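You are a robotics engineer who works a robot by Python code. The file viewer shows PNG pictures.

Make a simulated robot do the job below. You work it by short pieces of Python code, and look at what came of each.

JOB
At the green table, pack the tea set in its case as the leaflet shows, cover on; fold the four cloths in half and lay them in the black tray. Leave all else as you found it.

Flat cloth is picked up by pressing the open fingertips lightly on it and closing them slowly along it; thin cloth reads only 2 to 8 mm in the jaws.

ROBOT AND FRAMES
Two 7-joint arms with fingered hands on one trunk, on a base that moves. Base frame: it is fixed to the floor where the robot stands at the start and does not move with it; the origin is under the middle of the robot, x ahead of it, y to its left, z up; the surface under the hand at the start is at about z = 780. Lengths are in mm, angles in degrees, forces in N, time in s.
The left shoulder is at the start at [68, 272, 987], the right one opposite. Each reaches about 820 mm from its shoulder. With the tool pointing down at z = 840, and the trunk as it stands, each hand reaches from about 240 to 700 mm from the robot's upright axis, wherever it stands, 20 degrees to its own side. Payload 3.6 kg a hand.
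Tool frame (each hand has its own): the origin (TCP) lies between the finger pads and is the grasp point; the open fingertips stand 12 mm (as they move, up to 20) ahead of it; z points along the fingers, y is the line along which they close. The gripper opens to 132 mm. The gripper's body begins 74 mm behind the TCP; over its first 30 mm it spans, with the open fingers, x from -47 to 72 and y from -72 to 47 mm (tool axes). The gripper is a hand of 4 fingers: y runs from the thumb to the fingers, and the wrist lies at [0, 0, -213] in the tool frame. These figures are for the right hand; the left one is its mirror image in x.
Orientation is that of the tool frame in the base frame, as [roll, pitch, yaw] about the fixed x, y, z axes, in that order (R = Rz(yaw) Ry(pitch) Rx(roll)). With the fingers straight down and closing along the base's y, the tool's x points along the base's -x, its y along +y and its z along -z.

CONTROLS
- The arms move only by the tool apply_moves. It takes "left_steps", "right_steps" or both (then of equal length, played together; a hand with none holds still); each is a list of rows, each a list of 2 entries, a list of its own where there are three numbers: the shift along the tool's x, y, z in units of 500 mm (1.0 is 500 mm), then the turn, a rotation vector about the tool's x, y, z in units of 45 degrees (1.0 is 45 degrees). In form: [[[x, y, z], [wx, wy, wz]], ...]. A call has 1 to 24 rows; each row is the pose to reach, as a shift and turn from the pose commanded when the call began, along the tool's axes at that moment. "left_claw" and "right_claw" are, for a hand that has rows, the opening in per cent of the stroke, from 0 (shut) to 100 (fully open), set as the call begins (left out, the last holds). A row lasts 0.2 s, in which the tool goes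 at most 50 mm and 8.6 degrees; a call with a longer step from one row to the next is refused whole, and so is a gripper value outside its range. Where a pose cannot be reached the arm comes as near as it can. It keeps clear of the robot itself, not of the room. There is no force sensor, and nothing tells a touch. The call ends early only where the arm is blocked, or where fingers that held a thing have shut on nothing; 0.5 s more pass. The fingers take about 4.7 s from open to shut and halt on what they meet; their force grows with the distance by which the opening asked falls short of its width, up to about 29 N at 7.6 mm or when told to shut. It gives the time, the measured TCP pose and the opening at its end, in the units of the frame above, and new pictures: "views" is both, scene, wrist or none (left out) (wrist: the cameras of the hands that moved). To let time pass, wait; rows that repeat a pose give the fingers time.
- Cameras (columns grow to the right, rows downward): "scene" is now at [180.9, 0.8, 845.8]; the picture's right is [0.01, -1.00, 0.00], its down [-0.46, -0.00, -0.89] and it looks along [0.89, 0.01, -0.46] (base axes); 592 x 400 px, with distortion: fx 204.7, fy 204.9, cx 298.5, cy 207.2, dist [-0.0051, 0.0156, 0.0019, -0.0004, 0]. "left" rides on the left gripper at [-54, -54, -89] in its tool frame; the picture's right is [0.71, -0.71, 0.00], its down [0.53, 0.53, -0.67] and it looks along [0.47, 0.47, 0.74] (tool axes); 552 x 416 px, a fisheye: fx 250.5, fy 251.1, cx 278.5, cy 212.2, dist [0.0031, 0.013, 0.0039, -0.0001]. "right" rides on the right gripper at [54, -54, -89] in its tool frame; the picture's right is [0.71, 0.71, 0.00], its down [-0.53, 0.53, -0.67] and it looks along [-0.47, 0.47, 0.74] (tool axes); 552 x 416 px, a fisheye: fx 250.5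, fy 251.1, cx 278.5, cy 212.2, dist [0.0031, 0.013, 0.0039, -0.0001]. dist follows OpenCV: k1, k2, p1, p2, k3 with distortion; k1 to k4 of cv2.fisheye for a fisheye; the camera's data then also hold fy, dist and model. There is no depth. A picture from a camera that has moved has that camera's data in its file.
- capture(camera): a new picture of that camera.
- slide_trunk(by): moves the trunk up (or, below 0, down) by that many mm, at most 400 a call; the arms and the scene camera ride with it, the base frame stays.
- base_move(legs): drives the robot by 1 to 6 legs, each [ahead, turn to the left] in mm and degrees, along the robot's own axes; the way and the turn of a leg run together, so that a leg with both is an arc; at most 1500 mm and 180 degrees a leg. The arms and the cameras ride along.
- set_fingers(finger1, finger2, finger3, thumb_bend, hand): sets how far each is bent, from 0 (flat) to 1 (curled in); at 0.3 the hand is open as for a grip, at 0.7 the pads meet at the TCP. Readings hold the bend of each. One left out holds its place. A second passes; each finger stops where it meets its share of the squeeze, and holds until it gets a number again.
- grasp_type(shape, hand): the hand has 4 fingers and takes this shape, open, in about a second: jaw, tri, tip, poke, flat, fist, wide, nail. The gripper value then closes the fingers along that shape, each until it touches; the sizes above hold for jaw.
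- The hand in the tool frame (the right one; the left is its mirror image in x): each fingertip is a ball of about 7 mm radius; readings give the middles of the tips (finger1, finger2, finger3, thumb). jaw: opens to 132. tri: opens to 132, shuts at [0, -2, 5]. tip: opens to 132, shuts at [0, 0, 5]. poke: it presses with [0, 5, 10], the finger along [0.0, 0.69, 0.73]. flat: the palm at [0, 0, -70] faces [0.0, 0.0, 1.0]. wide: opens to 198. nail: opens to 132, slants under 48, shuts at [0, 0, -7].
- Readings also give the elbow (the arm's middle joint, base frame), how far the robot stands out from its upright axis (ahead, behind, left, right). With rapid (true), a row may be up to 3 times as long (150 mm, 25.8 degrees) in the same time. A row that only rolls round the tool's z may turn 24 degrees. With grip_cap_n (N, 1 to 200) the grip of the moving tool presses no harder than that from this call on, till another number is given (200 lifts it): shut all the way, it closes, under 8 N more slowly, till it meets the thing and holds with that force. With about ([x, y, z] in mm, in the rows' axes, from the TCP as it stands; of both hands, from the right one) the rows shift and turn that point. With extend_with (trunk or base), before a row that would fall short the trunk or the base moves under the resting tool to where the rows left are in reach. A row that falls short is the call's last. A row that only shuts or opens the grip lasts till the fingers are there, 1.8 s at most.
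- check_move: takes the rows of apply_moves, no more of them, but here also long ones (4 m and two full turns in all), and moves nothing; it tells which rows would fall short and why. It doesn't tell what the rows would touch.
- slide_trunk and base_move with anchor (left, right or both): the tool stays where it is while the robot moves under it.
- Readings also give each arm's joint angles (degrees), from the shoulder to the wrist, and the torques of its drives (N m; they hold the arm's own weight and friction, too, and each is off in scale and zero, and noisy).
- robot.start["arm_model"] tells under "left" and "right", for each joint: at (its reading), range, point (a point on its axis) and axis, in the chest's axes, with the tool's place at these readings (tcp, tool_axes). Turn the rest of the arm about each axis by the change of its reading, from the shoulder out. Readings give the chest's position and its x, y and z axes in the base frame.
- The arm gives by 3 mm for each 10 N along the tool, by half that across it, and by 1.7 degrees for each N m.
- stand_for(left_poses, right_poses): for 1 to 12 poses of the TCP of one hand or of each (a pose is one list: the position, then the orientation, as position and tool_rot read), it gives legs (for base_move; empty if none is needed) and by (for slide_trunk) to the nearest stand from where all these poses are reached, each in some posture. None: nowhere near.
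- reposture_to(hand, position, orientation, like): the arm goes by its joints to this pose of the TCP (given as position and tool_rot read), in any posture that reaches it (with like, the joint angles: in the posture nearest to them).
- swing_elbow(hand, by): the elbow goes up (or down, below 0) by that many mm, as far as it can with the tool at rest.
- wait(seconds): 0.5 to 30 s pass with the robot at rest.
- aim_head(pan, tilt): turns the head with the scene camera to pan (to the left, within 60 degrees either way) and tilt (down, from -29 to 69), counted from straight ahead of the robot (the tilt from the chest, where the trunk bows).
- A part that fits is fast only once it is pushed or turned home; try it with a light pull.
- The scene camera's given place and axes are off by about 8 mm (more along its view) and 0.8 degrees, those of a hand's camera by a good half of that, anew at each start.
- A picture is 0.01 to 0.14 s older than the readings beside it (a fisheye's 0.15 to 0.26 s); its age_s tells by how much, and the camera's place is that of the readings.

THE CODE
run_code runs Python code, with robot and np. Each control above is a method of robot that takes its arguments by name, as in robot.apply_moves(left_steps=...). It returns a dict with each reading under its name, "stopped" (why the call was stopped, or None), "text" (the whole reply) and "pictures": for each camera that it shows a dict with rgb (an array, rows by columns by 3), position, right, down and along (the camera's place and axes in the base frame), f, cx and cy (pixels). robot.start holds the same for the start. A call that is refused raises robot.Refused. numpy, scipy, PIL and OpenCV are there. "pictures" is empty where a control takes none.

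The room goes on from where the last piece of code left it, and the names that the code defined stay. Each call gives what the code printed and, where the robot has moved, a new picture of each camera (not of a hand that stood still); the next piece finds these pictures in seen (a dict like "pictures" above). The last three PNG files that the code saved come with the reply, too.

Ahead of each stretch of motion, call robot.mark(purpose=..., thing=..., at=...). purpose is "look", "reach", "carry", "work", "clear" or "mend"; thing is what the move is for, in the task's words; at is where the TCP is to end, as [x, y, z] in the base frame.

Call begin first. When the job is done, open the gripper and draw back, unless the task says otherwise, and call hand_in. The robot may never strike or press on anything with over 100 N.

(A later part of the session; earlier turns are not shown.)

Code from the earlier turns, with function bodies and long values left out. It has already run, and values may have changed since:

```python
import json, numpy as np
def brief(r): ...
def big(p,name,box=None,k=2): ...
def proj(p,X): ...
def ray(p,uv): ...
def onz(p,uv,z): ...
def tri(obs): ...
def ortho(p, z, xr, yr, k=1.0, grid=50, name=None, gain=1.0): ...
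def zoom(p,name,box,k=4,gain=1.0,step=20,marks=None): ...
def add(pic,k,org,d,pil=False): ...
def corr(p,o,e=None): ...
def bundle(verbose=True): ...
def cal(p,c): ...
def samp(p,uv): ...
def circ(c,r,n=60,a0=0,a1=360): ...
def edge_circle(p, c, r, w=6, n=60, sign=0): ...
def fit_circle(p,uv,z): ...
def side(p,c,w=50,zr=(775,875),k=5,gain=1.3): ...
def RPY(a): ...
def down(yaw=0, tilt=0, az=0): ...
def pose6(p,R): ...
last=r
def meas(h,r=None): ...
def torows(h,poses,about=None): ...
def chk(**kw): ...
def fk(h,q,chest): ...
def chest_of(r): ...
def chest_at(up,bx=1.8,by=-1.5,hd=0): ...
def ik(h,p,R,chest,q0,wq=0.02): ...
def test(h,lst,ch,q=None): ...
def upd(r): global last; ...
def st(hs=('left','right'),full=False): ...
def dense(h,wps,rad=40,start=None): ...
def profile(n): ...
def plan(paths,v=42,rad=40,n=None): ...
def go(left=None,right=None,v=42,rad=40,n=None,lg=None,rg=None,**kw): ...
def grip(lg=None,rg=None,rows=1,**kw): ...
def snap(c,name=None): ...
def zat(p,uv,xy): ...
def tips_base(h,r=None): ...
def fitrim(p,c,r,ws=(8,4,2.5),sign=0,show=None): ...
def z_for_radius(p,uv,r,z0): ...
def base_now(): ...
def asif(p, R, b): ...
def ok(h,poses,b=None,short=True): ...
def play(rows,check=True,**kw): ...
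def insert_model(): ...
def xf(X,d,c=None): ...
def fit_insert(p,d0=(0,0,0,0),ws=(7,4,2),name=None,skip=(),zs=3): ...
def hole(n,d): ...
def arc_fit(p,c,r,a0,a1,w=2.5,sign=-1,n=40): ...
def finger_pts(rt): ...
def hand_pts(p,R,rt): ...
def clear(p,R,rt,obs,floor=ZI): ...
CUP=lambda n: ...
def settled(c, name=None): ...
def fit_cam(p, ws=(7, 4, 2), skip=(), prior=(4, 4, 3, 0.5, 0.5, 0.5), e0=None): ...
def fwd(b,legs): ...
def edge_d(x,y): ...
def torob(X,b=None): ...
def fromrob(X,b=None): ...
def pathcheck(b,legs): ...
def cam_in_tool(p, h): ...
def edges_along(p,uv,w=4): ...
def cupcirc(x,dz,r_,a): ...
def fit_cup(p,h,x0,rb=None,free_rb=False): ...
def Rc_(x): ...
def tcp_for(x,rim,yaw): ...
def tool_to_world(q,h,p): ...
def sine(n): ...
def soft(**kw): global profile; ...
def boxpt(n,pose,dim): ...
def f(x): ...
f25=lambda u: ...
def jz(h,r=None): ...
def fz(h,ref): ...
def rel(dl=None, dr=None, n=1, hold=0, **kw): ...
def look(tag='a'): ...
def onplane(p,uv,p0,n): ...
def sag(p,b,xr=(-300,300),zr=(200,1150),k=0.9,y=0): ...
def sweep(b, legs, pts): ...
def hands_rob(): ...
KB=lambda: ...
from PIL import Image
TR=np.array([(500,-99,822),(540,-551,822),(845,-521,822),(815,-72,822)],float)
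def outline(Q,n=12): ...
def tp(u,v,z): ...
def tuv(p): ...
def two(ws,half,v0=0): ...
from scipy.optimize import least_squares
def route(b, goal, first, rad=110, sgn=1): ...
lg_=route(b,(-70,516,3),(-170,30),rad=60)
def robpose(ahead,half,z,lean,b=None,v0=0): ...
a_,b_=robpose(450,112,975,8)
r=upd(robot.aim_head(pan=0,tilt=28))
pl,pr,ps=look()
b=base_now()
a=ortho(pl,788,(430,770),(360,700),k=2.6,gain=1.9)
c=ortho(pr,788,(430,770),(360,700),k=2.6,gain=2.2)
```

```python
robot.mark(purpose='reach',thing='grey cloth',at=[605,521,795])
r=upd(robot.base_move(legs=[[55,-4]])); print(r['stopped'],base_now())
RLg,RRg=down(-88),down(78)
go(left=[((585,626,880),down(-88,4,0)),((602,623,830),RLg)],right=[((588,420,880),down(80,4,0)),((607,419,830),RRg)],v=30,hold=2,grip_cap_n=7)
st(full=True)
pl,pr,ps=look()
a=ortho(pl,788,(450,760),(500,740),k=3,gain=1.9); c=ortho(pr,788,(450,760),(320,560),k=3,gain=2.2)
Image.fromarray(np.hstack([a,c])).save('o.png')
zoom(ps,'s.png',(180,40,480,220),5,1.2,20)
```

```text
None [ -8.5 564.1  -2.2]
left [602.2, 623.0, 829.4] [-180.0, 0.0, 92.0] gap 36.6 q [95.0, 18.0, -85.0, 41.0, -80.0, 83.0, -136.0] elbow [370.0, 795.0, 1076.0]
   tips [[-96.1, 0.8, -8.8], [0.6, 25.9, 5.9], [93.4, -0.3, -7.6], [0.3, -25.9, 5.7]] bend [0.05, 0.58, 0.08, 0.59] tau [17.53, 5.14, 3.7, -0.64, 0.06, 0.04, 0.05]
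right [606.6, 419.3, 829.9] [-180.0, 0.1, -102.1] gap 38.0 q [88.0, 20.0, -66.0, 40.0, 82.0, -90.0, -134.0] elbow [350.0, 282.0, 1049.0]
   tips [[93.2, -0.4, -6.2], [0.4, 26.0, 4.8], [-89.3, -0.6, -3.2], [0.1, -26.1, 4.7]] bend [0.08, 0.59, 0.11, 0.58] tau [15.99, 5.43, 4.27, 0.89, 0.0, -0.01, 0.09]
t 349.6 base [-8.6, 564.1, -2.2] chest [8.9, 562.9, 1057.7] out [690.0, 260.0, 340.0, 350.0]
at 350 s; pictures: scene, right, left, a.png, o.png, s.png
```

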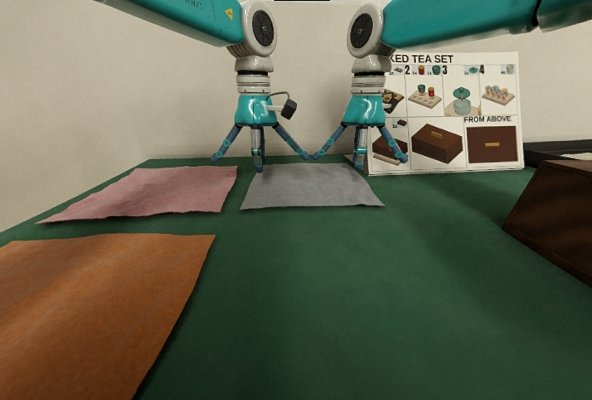

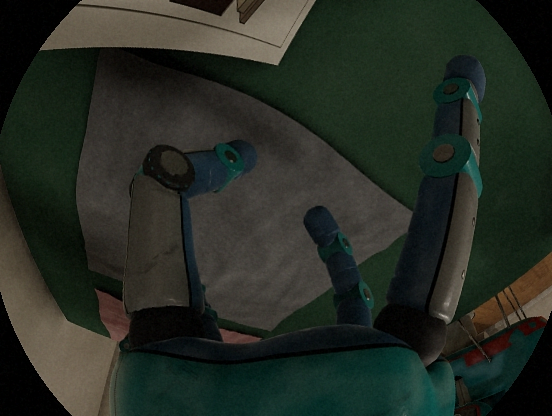

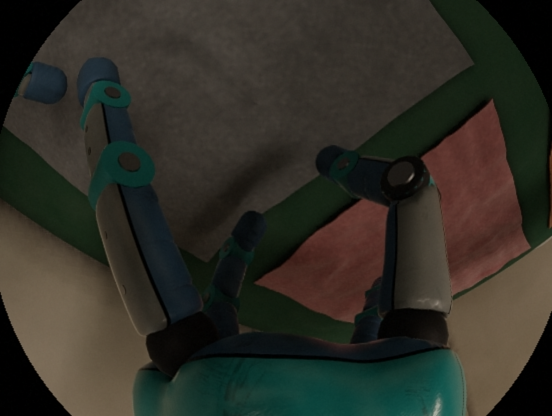

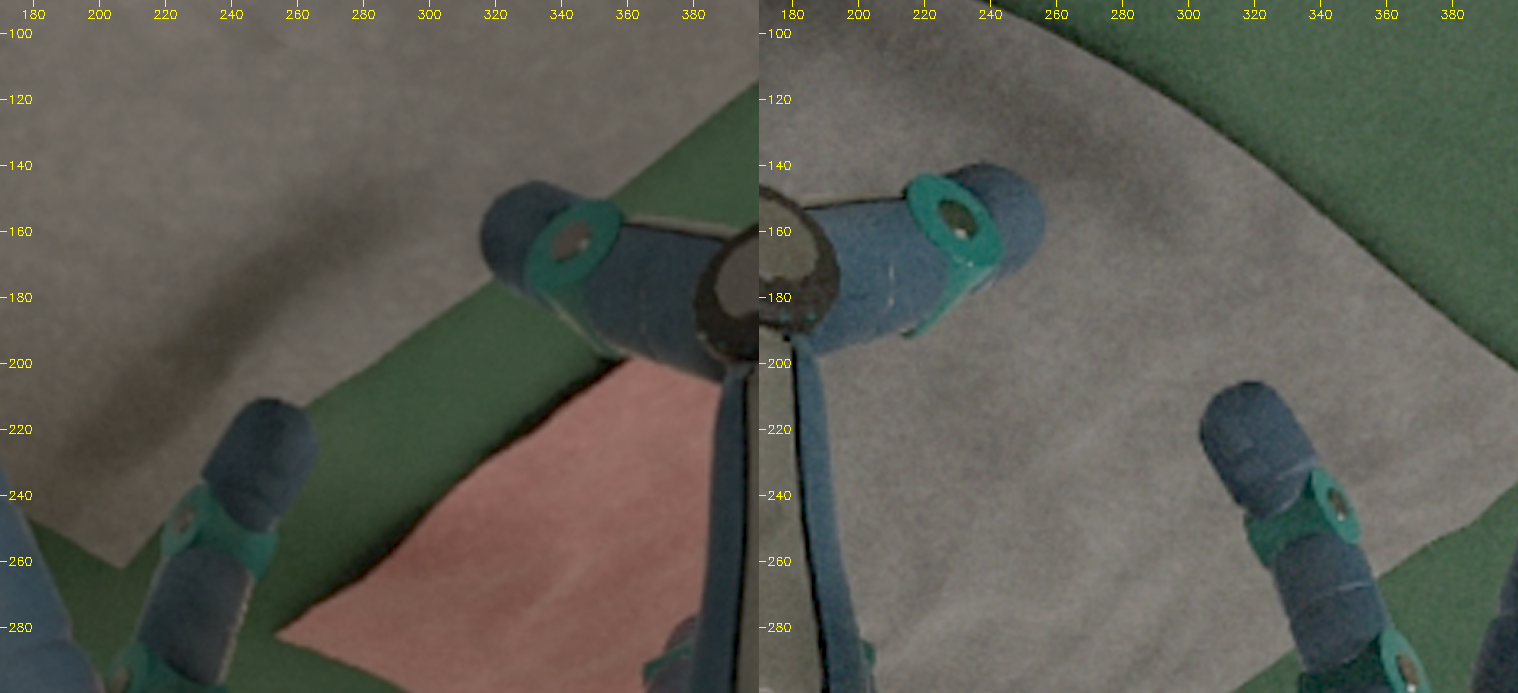

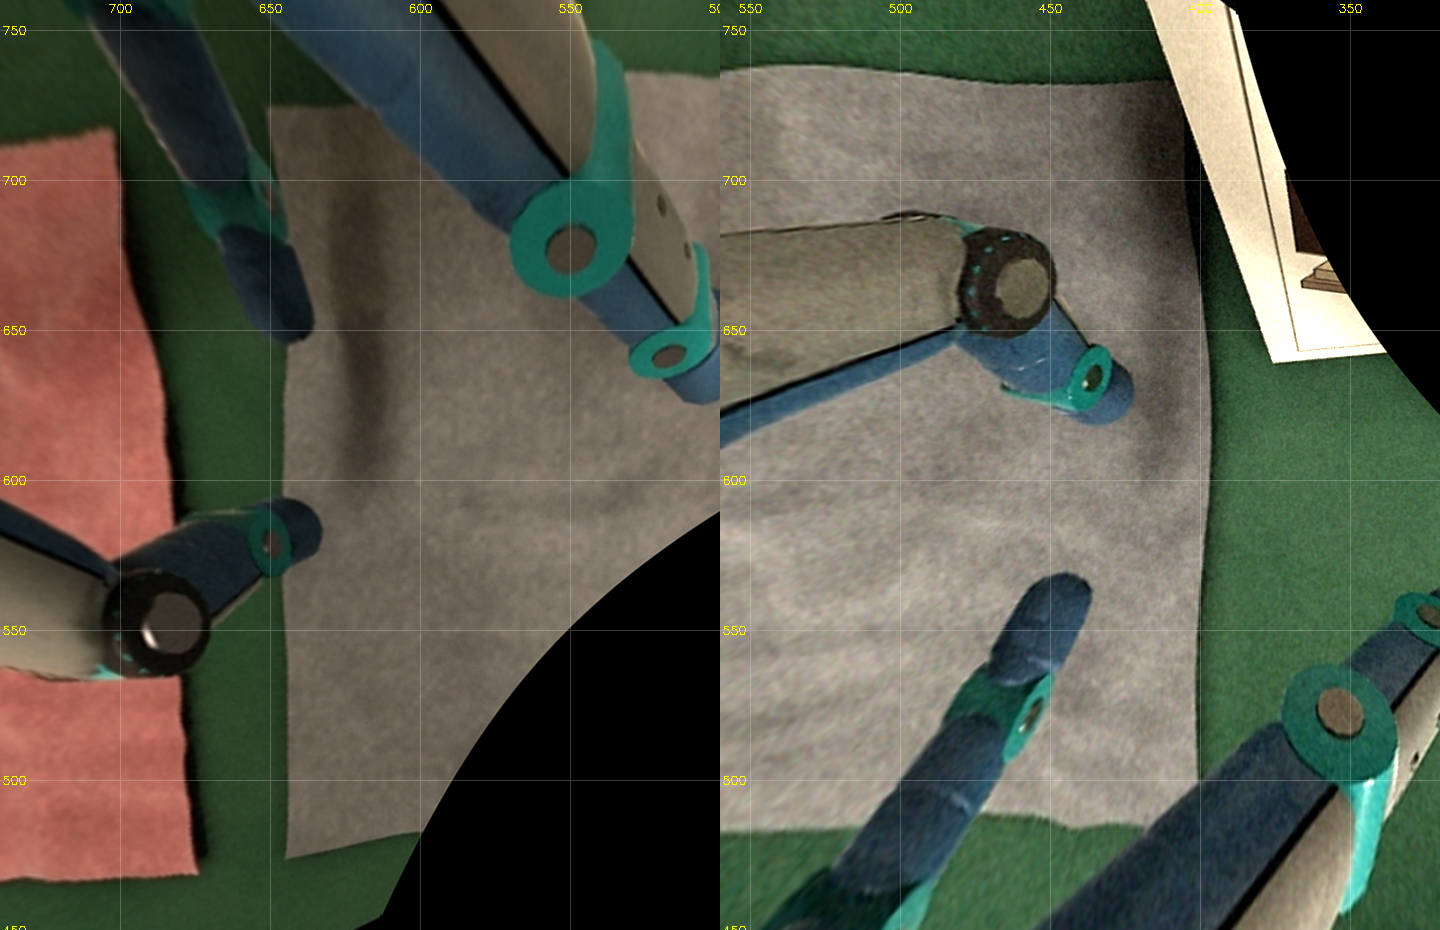

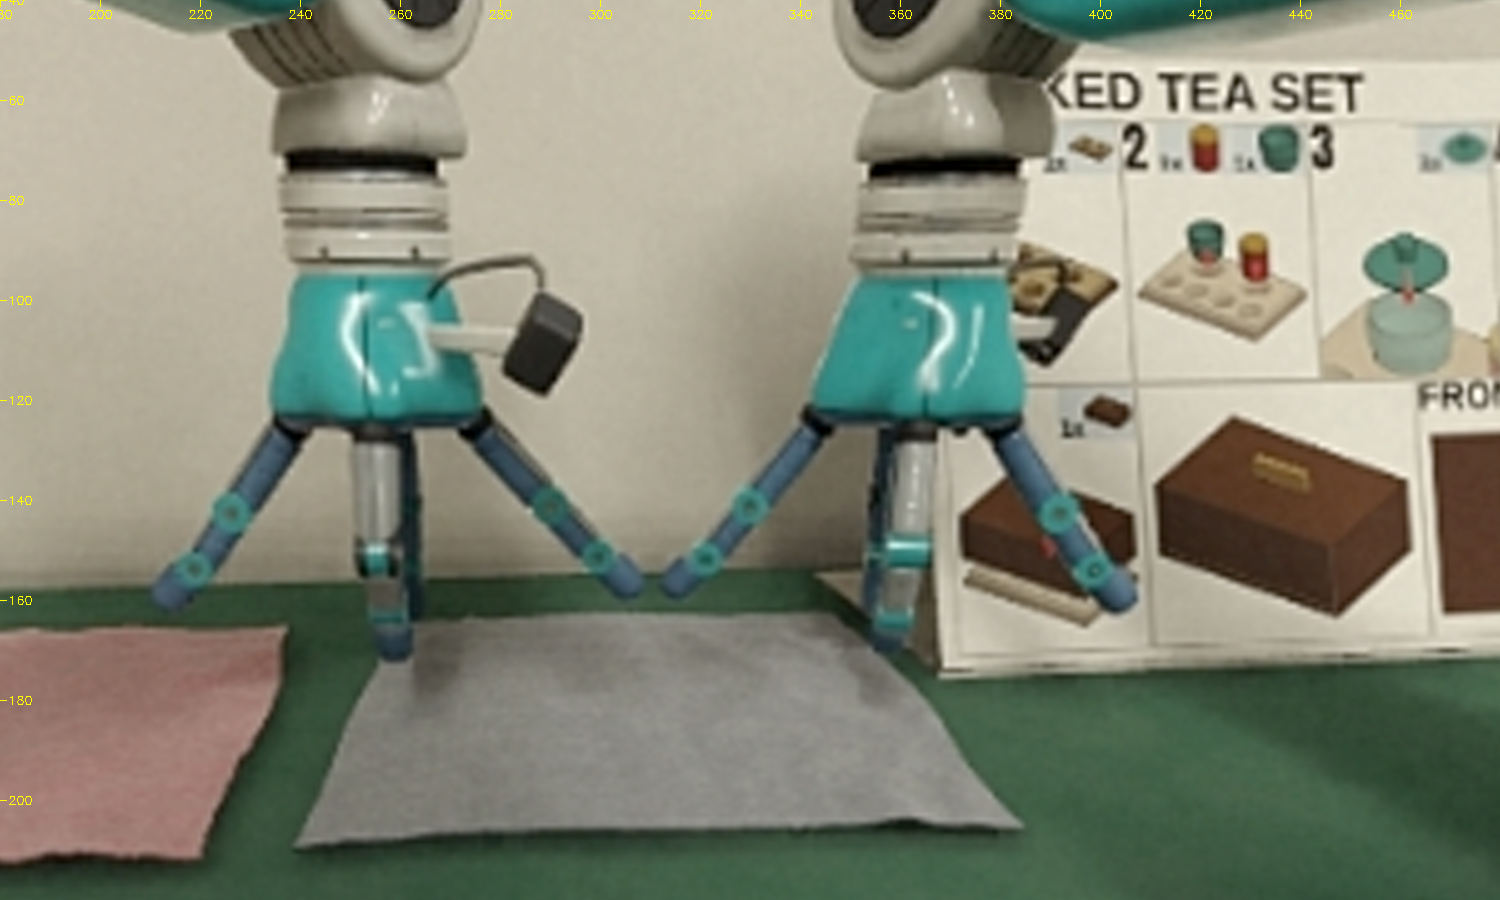

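```python
go(left=[((599.5,623,804),RLg)],right=[((608,419.5,804),RRg)],v=14)
ref=dict(last)
zl,zr=meas('left')[0][2],meas('right')[0][2]
rel(dl=(0,0,795.3-zl),dr=(0,0,795-zr),n=2)
print(meas('left')[0],fz('left',ref),meas('right')[0],fz('right',ref))
st(full=True)
```

```text
[599.5 622.9 796.6] 2.9 [607.5 419.  796.5] 1.9
left [599.5, 622.9, 796.6] [179.9, 0.0, 92.0] gap 36.9 q [92.0, 17.0, -86.0, 40.0, -81.0, 80.0, -135.0] elbow [370.0, 794.0, 1058.0]
   tips [[-96.1, 0.8, -8.8], [-0.4, 25.3, 5.2], [93.4, -0.3, -7.6], [0.3, -25.9, 5.7]] bend [0.05, 0.58, 0.08, 0.59] tau [15.64, 3.94, 3.04, -0.1, 0.27, 0.0, 0.03]
right [607.5, 419.0, 796.5] [180.0, 0.0, -102.2] gap 38.5 q [85.0, 18.0, -66.0, 37.0, 80.0, -87.0, -136.0] elbow [348.0, 290.0, 1032.0]
   tips [[93.2, -0.4, -6.2], [0.4, 26.0, 4.8], [-89.3, -0.6, -3.2], [0.1, -26.1, 4.7]] bend [0.08, 0.59, 0.11, 0.58] tau [15.2, 3.83, 3.63, 0.36, 0.07, 0.08, 0.0]
t 351.2 base [-8.6, 564.1, -2.2] chest [8.3, 563.1, 1057.9] out [690.0, 260.0, 340.0, 350.0]
at 351 s; pictures: scene, right, left
```

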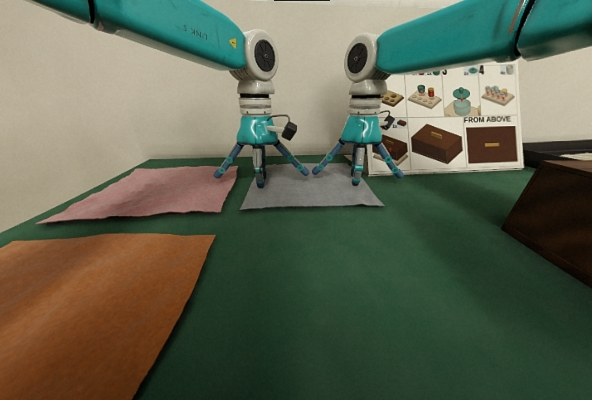

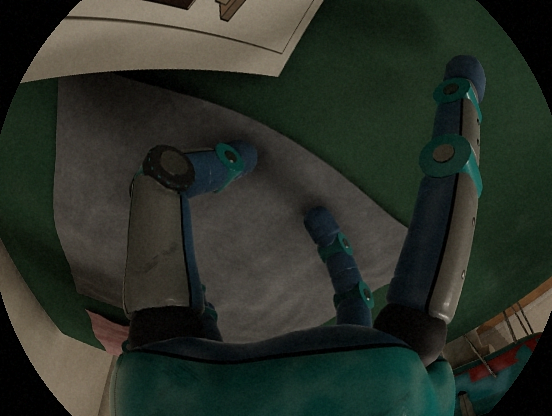

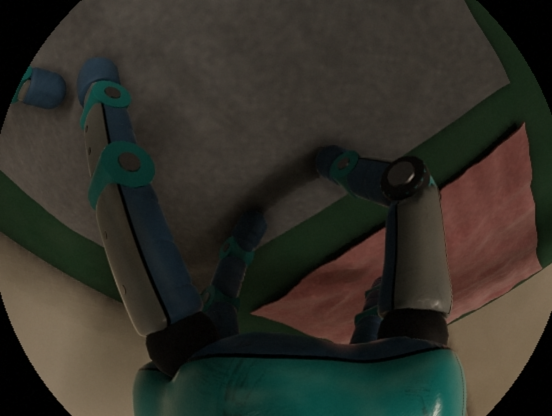

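```python
robot.mark(purpose='work',thing='grey cloth',at=[604,521,794])
rel(dl=(0,0,-0.8),dr=(0,0,-1.2),n=1,hold=7,left_claw=0,right_claw=0,grip_cap_n=7)
print(last['stopped'],fz('left',ref),fz('right',ref)); st(full=True)
pl,pr,ps=look()
a=ortho(pl,788,(450,760),(500,740),k=3,gain=1.9); c=ortho(pr,788,(450,760),(320,560),k=3,gain=2.2)
Image.fromarray(np.hstack([a,c])).save('o.png')
zoom(ps,'s.png',(200,120,440,230),7,1.2,20)
```

```text
None 0.1 1.9
left [599.2, 622.6, 794.6] [-180.0, 0.0, 92.0] gap 14.8 q [92.0, 17.0, -86.0, 40.0, -81.0, 80.0, -135.0] elbow [370.0, 794.0, 1057.0]
   tips [[-84.2, 0.2, -0.7], [0.4, 10.1, 2.2], [85.5, 0.6, -0.3], [0.1, -3.2, 1.7]] bend [0.19, 0.7, 0.17, 0.68] tau [16.99, 5.09, 3.37, -0.71, -0.13, 0.07, 0.06]
right [608.1, 419.2, 794.5] [180.0, 0.1, -102.2] gap 13.9 q [85.0, 18.0, -66.0, 36.0, 80.0, -87.0, -136.0] elbow [348.0, 292.0, 1031.0]
   tips [[84.0, -1.0, -0.4], [-0.3, 14.2, 2.9], [-88.2, -0.7, -2.2], [-0.4, -1.3, 2.3]] bend [0.18, 0.67, 0.14, 0.74] tau [15.08, 4.3, 3.56, 0.49, 0.1, -0.09, 0.03]
t 353.3 base [-8.6, 564.1, -2.2] chest [8.7, 563.0, 1057.8] out [690.0, 260.0, 340.0, 350.0]
at 353 s; pictures: scene, right, left, a.png, o.png, s.png
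```

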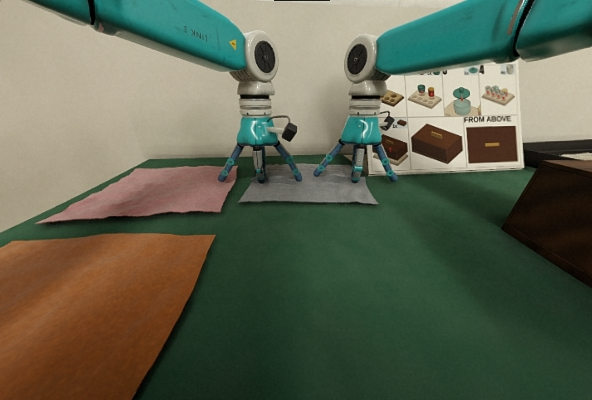

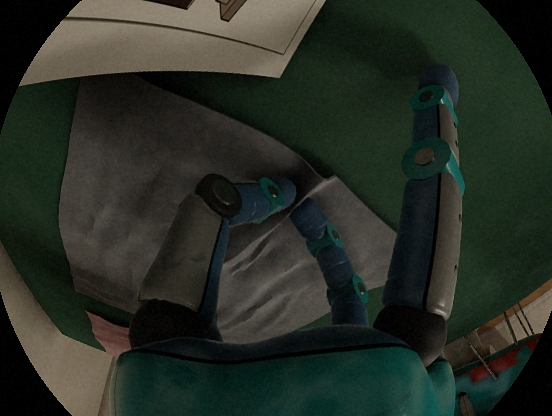

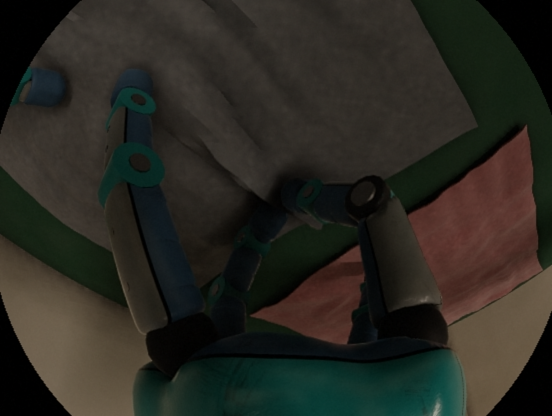

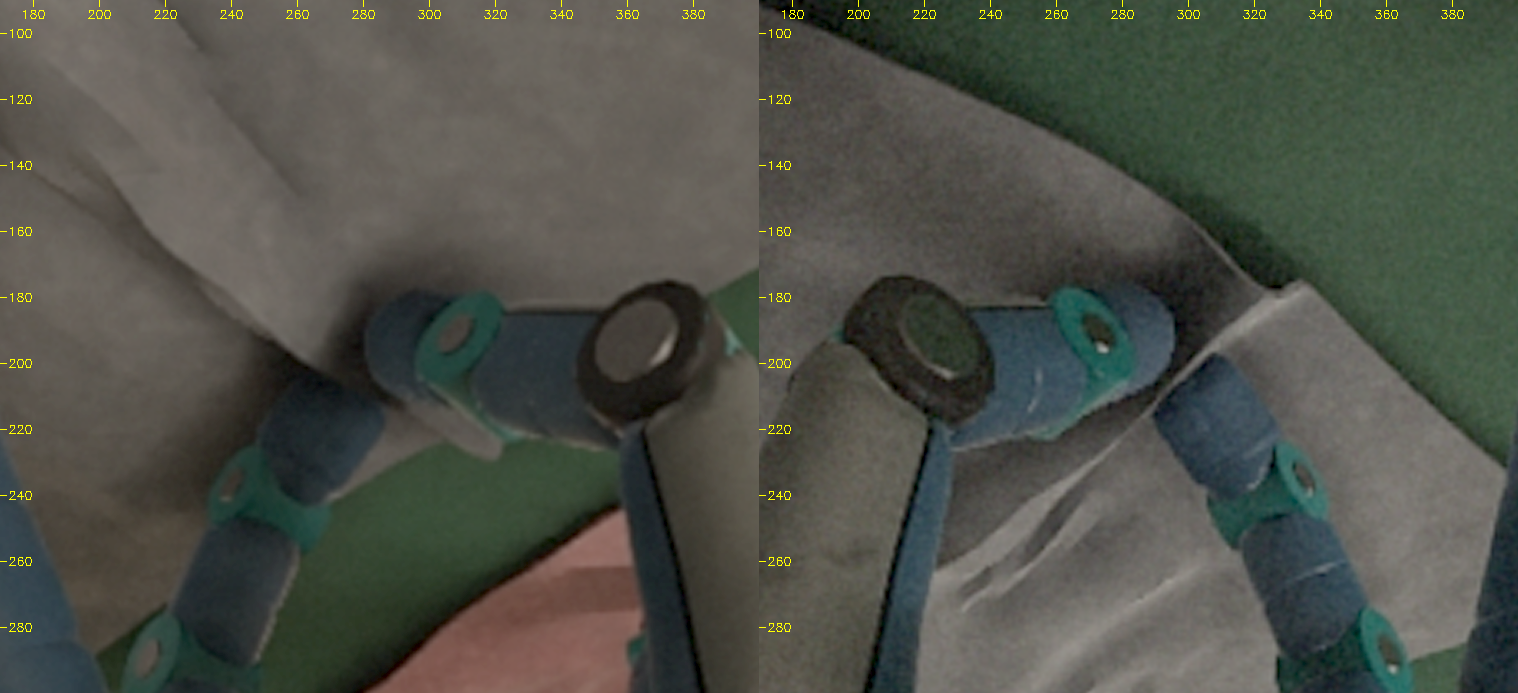

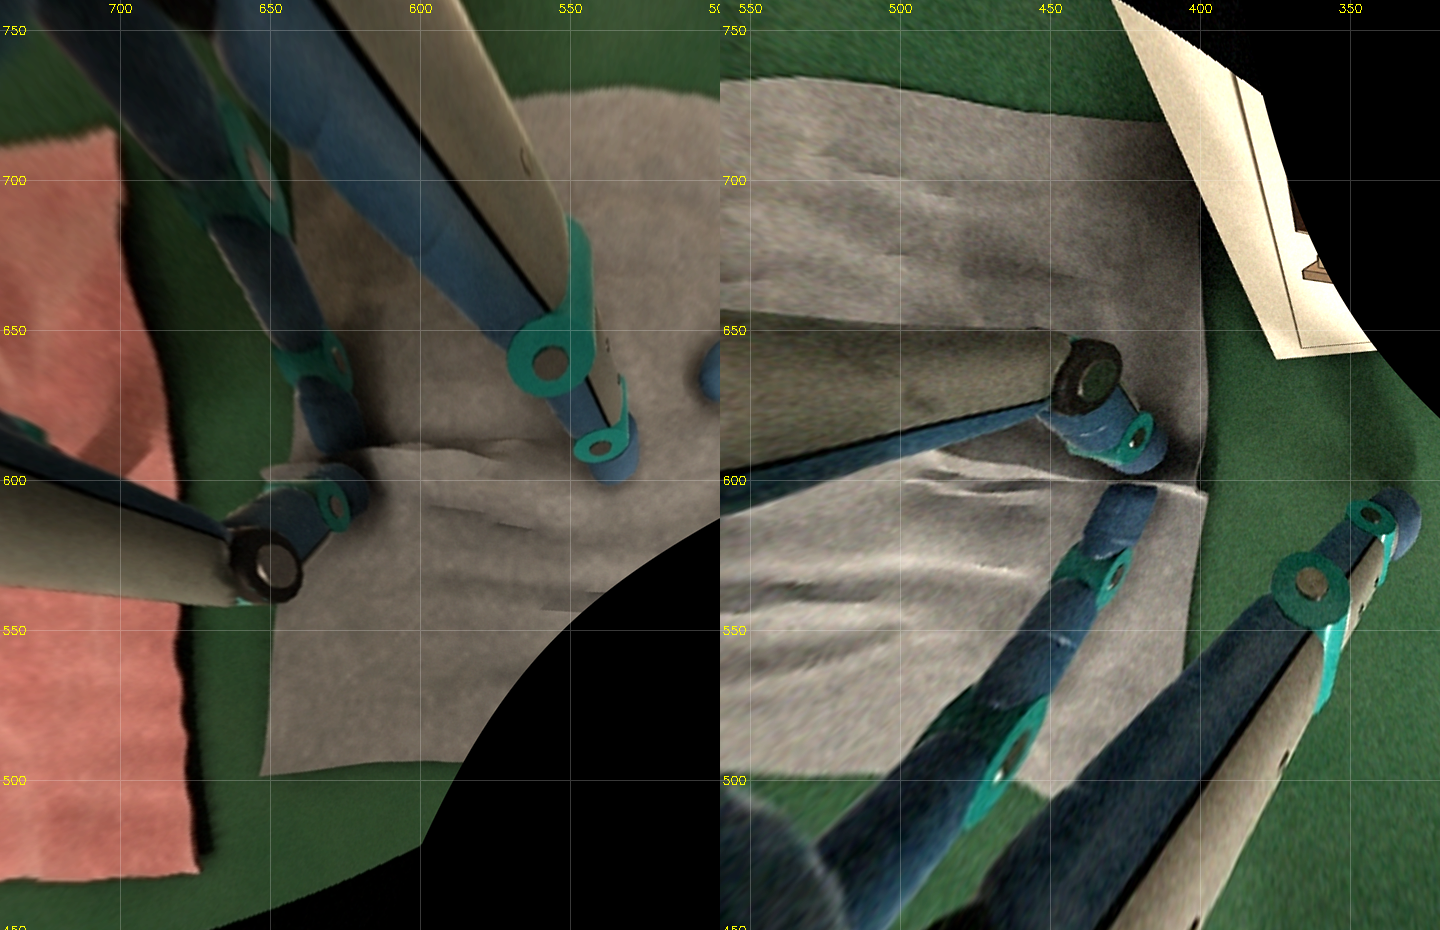

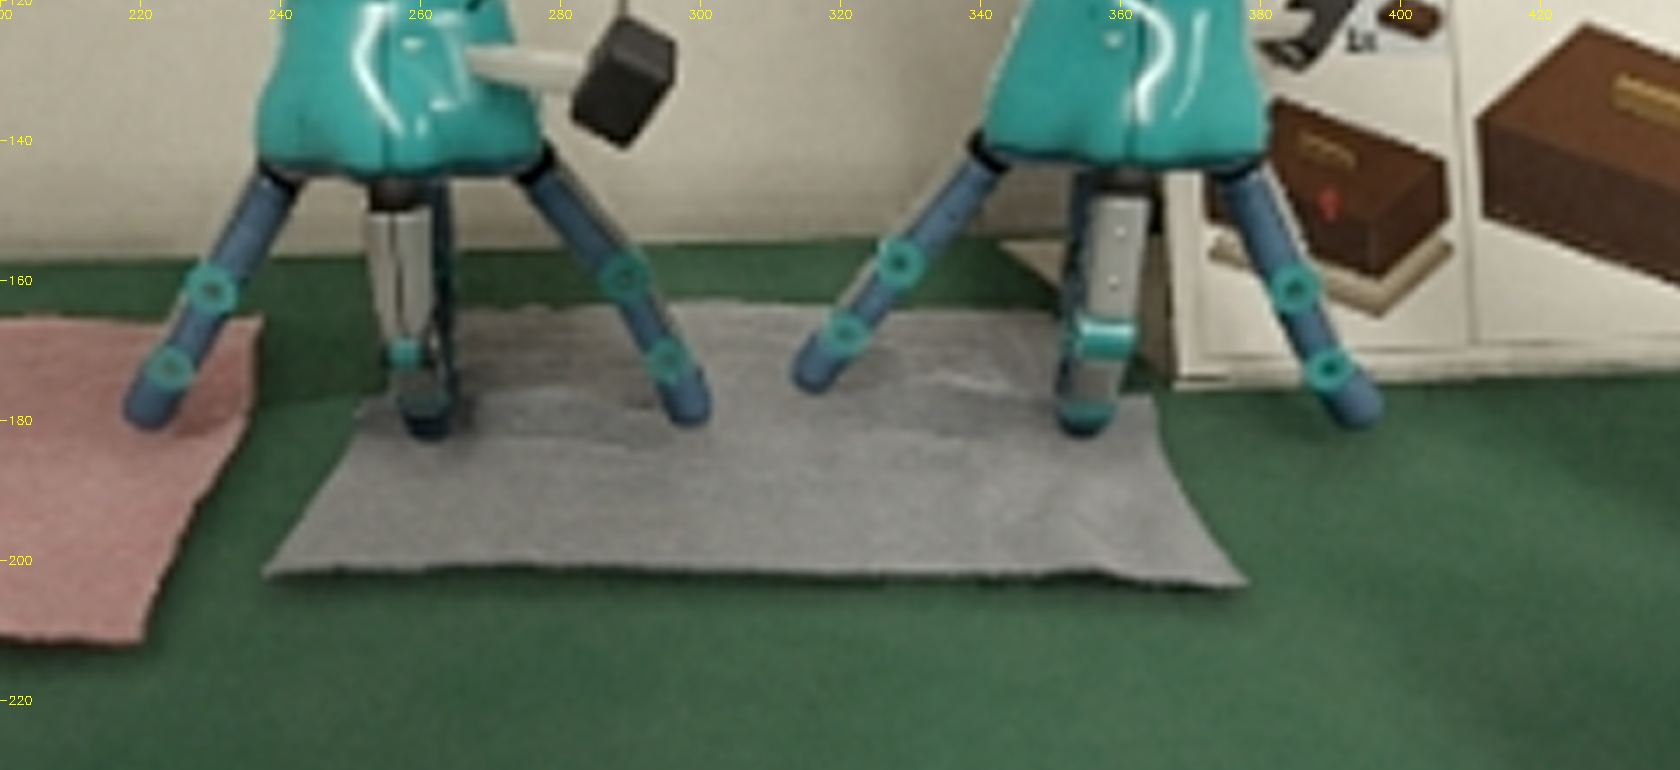

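```python
rel(dl=(0,0,0),dr=(0,0,0),n=1,hold=2,left_claw=0,right_claw=0,grip_cap_n=7); print(last['stopped']); st(full=True)
robot.mark(purpose='carry',thing='grey cloth',at=[570,521,940])
soft(left=[((594,623,860),down(-88,3,0)),((565,624,945),down(-90,8,0))],right=[((602,420,860),down(80,3,0)),((568,419,945),down(90,8,0))],v=18,hold=3)
st(full=True)
pl,pr,ps=look()
zoom(ps,'s.png',(200,40,440,230),6,1.2,20)
```

```text
None
left [599.2, 622.7, 794.6] [-180.0, 0.0, 92.0] gap 14.7 q [92.0, 17.0, -86.0, 40.0, -81.0, 80.0, -135.0] elbow [370.0, 794.0, 1057.0]
   tips [[-76.3, 0.9, 3.9], [0.4, 10.1, 2.2], [85.5, 0.6, -0.3], [0.1, -3.2, 1.7]] bend [0.27, 0.7, 0.17, 0.68] tau [16.98, 4.88, 3.16, -1.12, -0.1, 0.12, 0.0]
right [608.0, 419.2, 794.8] [180.0, 0.1, -102.2] gap 11.6 q [85.0, 18.0, -66.0, 36.0, 80.0, -87.0, -136.0] elbow [348.0, 292.0, 1031.0]
   tips [[80.4, 0.7, 3.2], [-0.4, 12.9, 3.9], [-84.6, 0.5, -0.3], [-0.4, -1.3, 2.3]] bend [0.21, 0.67, 0.18, 0.72] tau [14.78, 4.51, 3.42, 0.67, 0.04, -0.02, 0.05]
t 354.3 base [-8.6, 564.1, -2.2] chest [8.6, 563.0, 1057.8] out [690.0, 260.0, 340.0, 350.0]
left [565.7, 624.4, 944.6] [172.0, 0.0, 90.1] gap 14.5 q [106.0, 34.0, -84.0, 70.0, -80.0, 84.0, -120.0] elbow [362.0, 857.0, 1159.0]
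   tips [[-75.2, 0.3, 2.9], [0.4, 9.5, 0.4], [85.5, 0.6, -0.3], [0.1, -3.2, 1.7]] bend [0.28, 0.7, 0.17, 0.68] tau [15.72, 4.84, 4.76, -1.61, -0.15, 0.17, 0.04]
right [567.6, 419.3, 944.3] [-172.3, -0.2, -89.7] gap 10.3 q [93.0, 35.0, -63.0, 71.0, 84.0, -96.0, -129.0] elbow [342.0, 214.0, 1102.0]
   tips [[80.4, 0.7, 3.2], [-0.4, 12.9, 3.9], [-84.6, 0.5, -0.3], [0.2, -1.5, 3.5]] bend [0.21, 0.68, 0.18, 0.71] tau [15.48, 4.98, 5.6, -0.17, -0.15, -0.18, 0.05]
t 357.7 base [-8.6, 564.1, -2.2] chest [8.8, 563.0, 1058.3] out [640.0, 260.0, 380.0, 410.0]
at 358 s; pictures: scene, right, left, a.png, s.png
```

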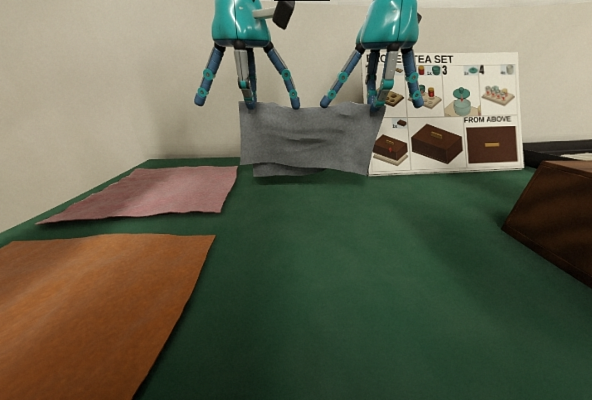

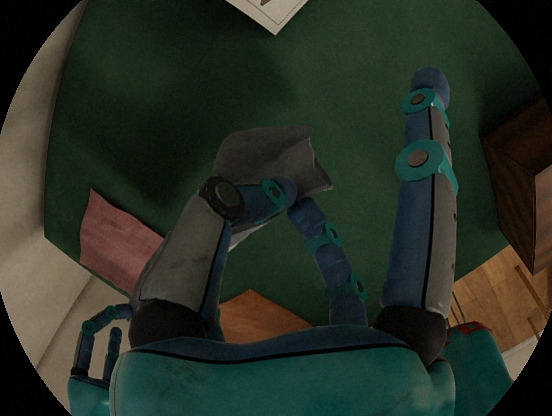

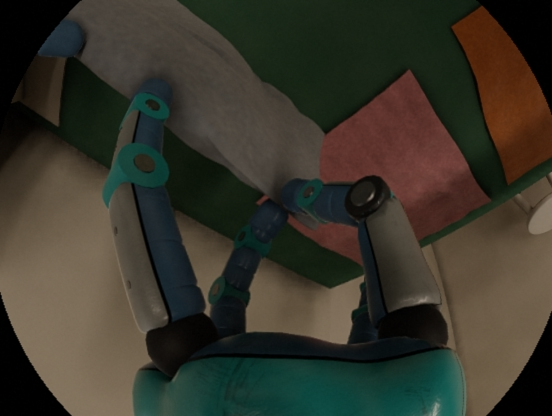

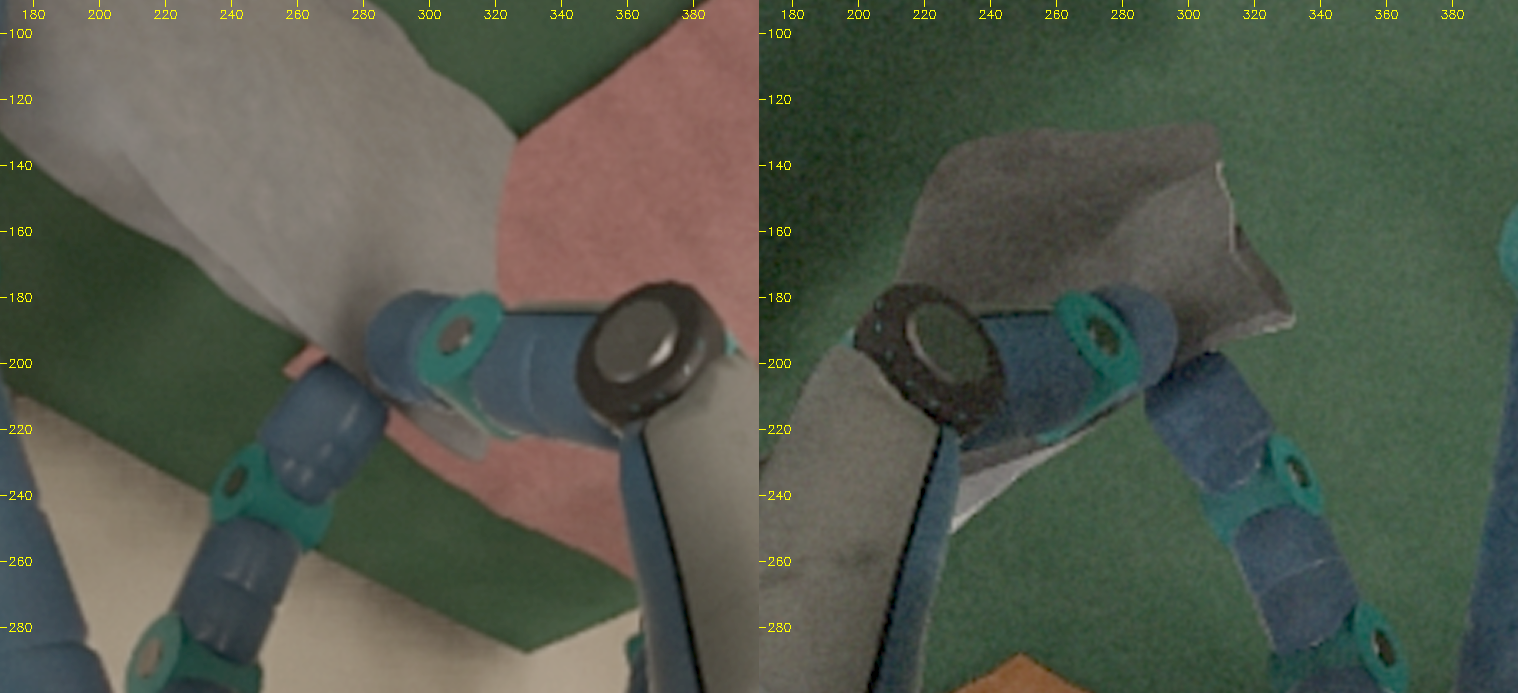

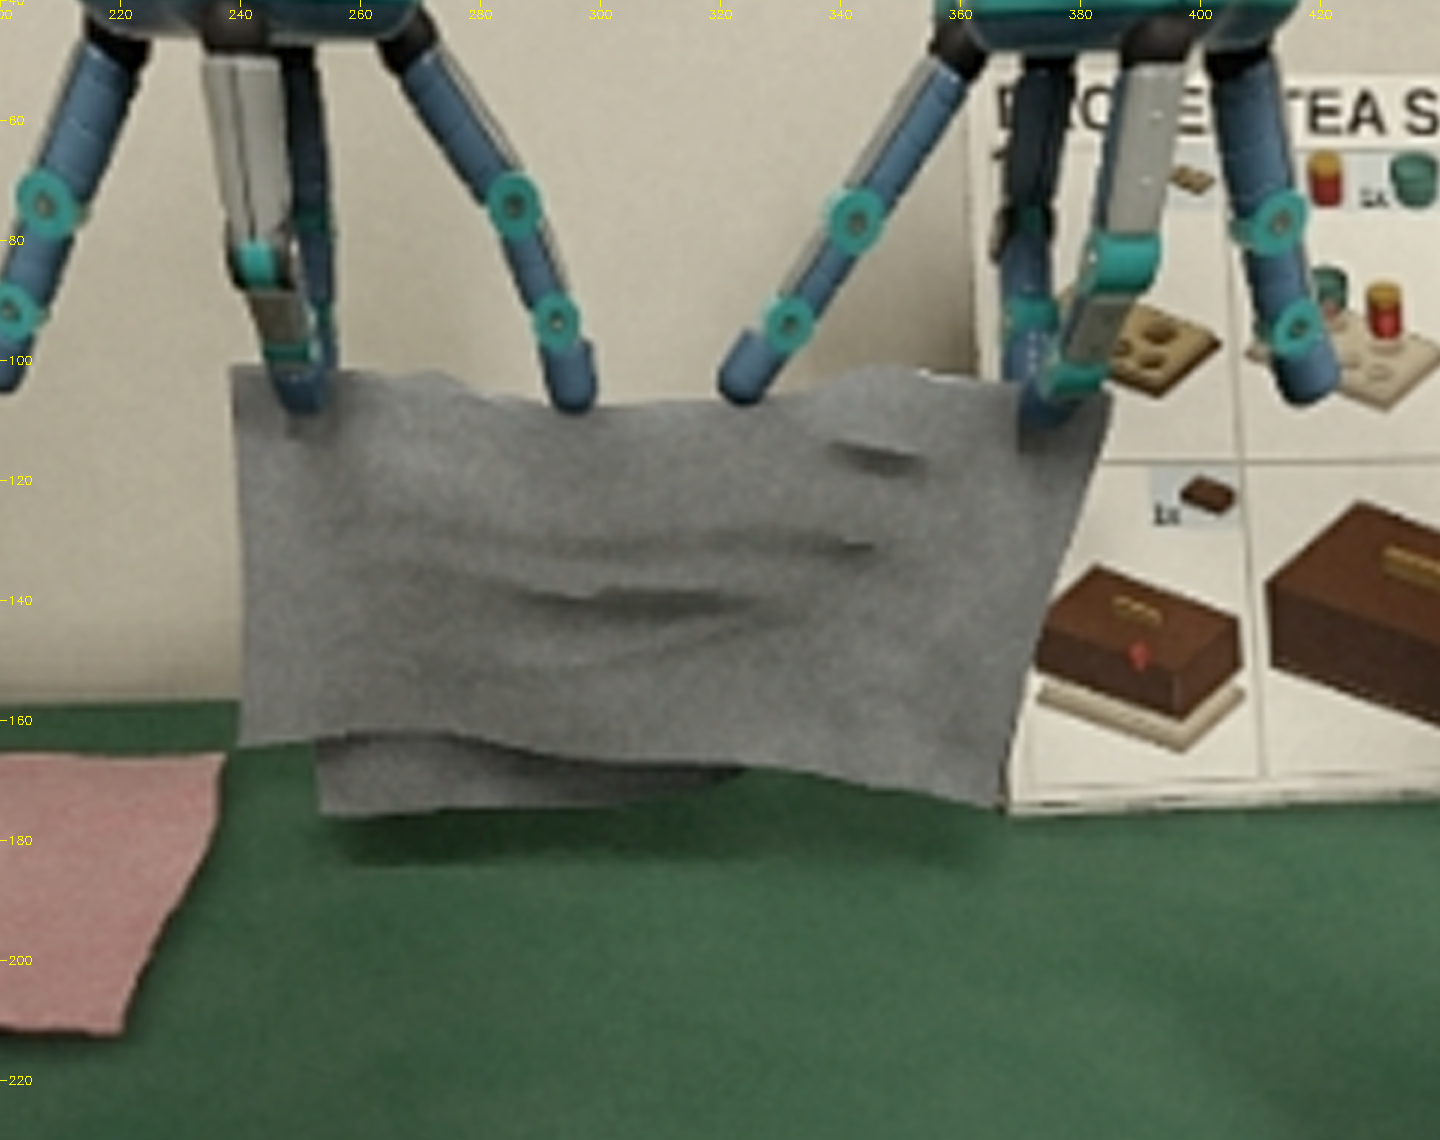

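```python
print('nearL',tri([(ps,(239.5,164.3)),(pl,(327,132))]))
print('topL',tri([(ps,(238.5,101)),(pl,(316,229))]))
print('farR?',tri([(ps,(367.5,174.5)),(pr,(308,128))]))
for x in (565,580,595):
    print(x,[np.round(onplane(ps,uv,np.array([x,0,0.]),np.array([1.,0,0]))).tolist() for uv in [(239.5,164.3),(253.5,176),(367.5,174.5),(385,106)]])
```

```text
nearL (array([562.61271131, 658.84965497, 836.64045668]), [array([0.3, 0.1]), array([0.5, 0.6])])
topL (array([567.46336855, 647.18433198, 945.60447729]), [array([0.3, 0.2]), array([0.6, 0.8])])
farR? (array([556.11794133, 410.70292345, 817.35592345]), [array([-1.6, -0.3]), array([ 3.2, -1.1])])
565 [[565.0, 660.0, 836.0], [565.0, 635.0, 812.0], [565.0, 404.0, 813.0], [565.0, 394.0, 939.0]]
580 [[580.0, 664.0, 832.0], [580.0, 638.0, 806.0], [580.0, 398.0, 808.0], [580.0, 388.0, 938.0]]
595 [[595.0, 668.0, 827.0], [595.0, 641.0, 801.0], [595.0, 392.0, 803.0], [595.0, 382.0, 938.0]]
at 358 s; pictures: none, as the robot has not moved
```

```python
def finish(b,goal,rad=90):
    def legs(q): return [[q[0],0],[abs(np.radians(q[1]))*rad,q[1]],[q[2],0]]
    def res(q):
        e=fwd(b,legs(q))[-1]; return [e[0]-goal[0],e[1]-goal[1],(e[2]-goal[2])*5]
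    q=least_squares(res,[100,goal[2]-b[2],50]).x
    return [[round(float(a),1),round(float(c),1)] for a,c in legs(q)]
half=np.linalg.norm(meas('left')[0]-meas('right')[0])/2; print(half)
a_,b_=robpose(450,half,1035,10,v0=0)
robot.mark(purpose='carry',thing='grey cloth',at=[500,-325,1035])
soft(left=[a_],right=[b_],v=24)
b=base_now(); legs=[[-130,-28],[0,-56],[680,0]]
print(pathcheck(b,legs),sweep(b,legs,hands_rob()))
b2=fwd(b,legs)[-1]; l2=finish(b2,(52,-285,5)); print(l2,pathcheck(b2,l2),sweep(b2,l2,hands_rob()))
```

```text
102.55450989595727
([[-132.0, 600.0, -30.0], [-132.0, 600.0, -86.0], [-87.0, -78.0, -86.0]], 'leg clearance', 58, 'min edge d', 154) 12
[[126.0, 0.0], [143.3, 91.2], [33.3, 0.0]] ([[-79.0, -204.0, -86.0], [19.0, -288.0, 5.0], [52.0, -285.0, 5.0]], 'leg clearance', 31, 'min edge d', 161) 120
at 361 s; pictures: scene, right, left
```

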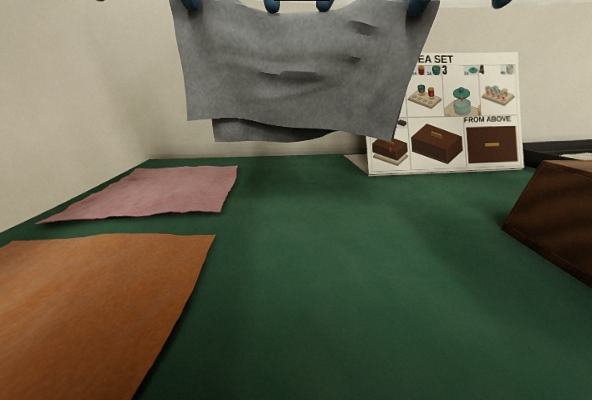

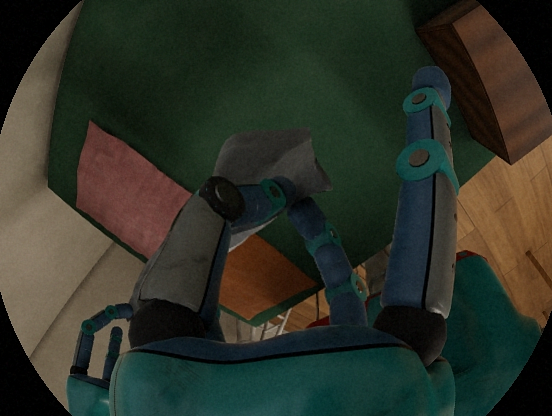

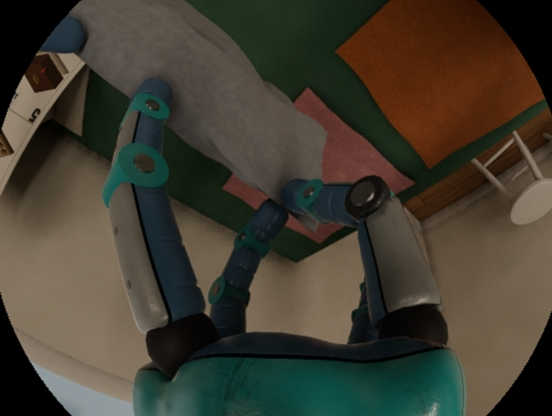

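```python
legs=[[-130,-28],[0,-59],[700,0]]
b=base_now(); print(pathcheck(b,legs),sweep(b,legs,hands_rob()))
r=upd(robot.base_move(legs=legs)); print(r['stopped'],base_now())
b=base_now(); l2=finish(b,(52,-283,5),rad=60); pc=pathcheck(b,l2); print(l2,pc,sweep(b,l2,hands_rob()))
if r['stopped'] is None and pc[2]>=55 and pc[4]>=150 and min(l[0] for l in l2)>=0:
    r=upd(robot.base_move(legs=l2)); print(r['stopped'])
st()
pl,pr,ps=look()
zoom(ps,'s.png',(120,0,520,260),4,1.3,20,marks=proj(ps,outline(TR)))
```

```text
([[-132.0, 600.0, -30.0], [-132.0, 600.0, -89.0], [-122.0, -100.0, -89.0]], 'leg clearance', 47, 'min edge d', 154) 12
None [-86.1 -99.9 -89.4]
[[130.2, 0.0], [98.9, 94.4], [71.8, 0.0]] ([[-85.0, -230.0, -89.0], [-19.0, -289.0, 5.0], [52.0, -283.0, 5.0]], 'leg clearance', 52, 'min edge d', 161) 104
left [22.9, -547.4, 1035.1] [169.9, 0.2, 0.4] gap 14.5 q [114.0, 50.0, -77.0, 101.0, -73.0, 90.0, -104.0] elbow [295.0, -413.0, 1222.0]
right [-183.1, -550.8, 1034.3] [-169.8, 0.1, -179.3] gap 10.2 q [104.0, 46.0, -63.0, 101.0, 99.0, -100.0, -101.0] elbow [-456.0, -442.0, 1177.0]
t 370.6 base [-86.1, -99.9, -89.4] chest [-84.8, -116.6, 1058.1] out [500.0, 260.0, 440.0, 440.0]
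Traceback (most recent call last):
  File "code135", line 9, in <module>
    zoom(ps,'s.png',(120,0,520,260),4,1.3,20,marks=proj(ps,outline(TR)))
    ~~~~^^^^^^^^^^^^^^^^^^^^^^^^^^^^^^^^^^^^^^^^^^^^^^^^^^^^^^^^^^^^^^^^
  File "code5", line 16, in zoom
    if np.all(np.isfinite(m)): cv2.circle(im,(int(round((m[0]-x0)*k)),int(round((m[1]-y0)*k))),2,(255,0,255),-1)
                               ~~~~~~~~~~^^^^^^^^^^^^^^^^^^^^^^^^^^^^^^^^^^^^^^^^^^^^^^^^^^^^^^^^^^^^^^^^^^^^^^^
cv2.error: OpenCV(4.12.0) :-1: error: (-5:Bad argument) in function 'circle'
> Overload resolution failed:
>  - Can't parse 'center'. Sequence item with index 0 has a wrong type
>  - Can't parse 'center'. Sequence item with index 0 has a wrong type
at 371 s; pictures: scene, right, left, a.png
```

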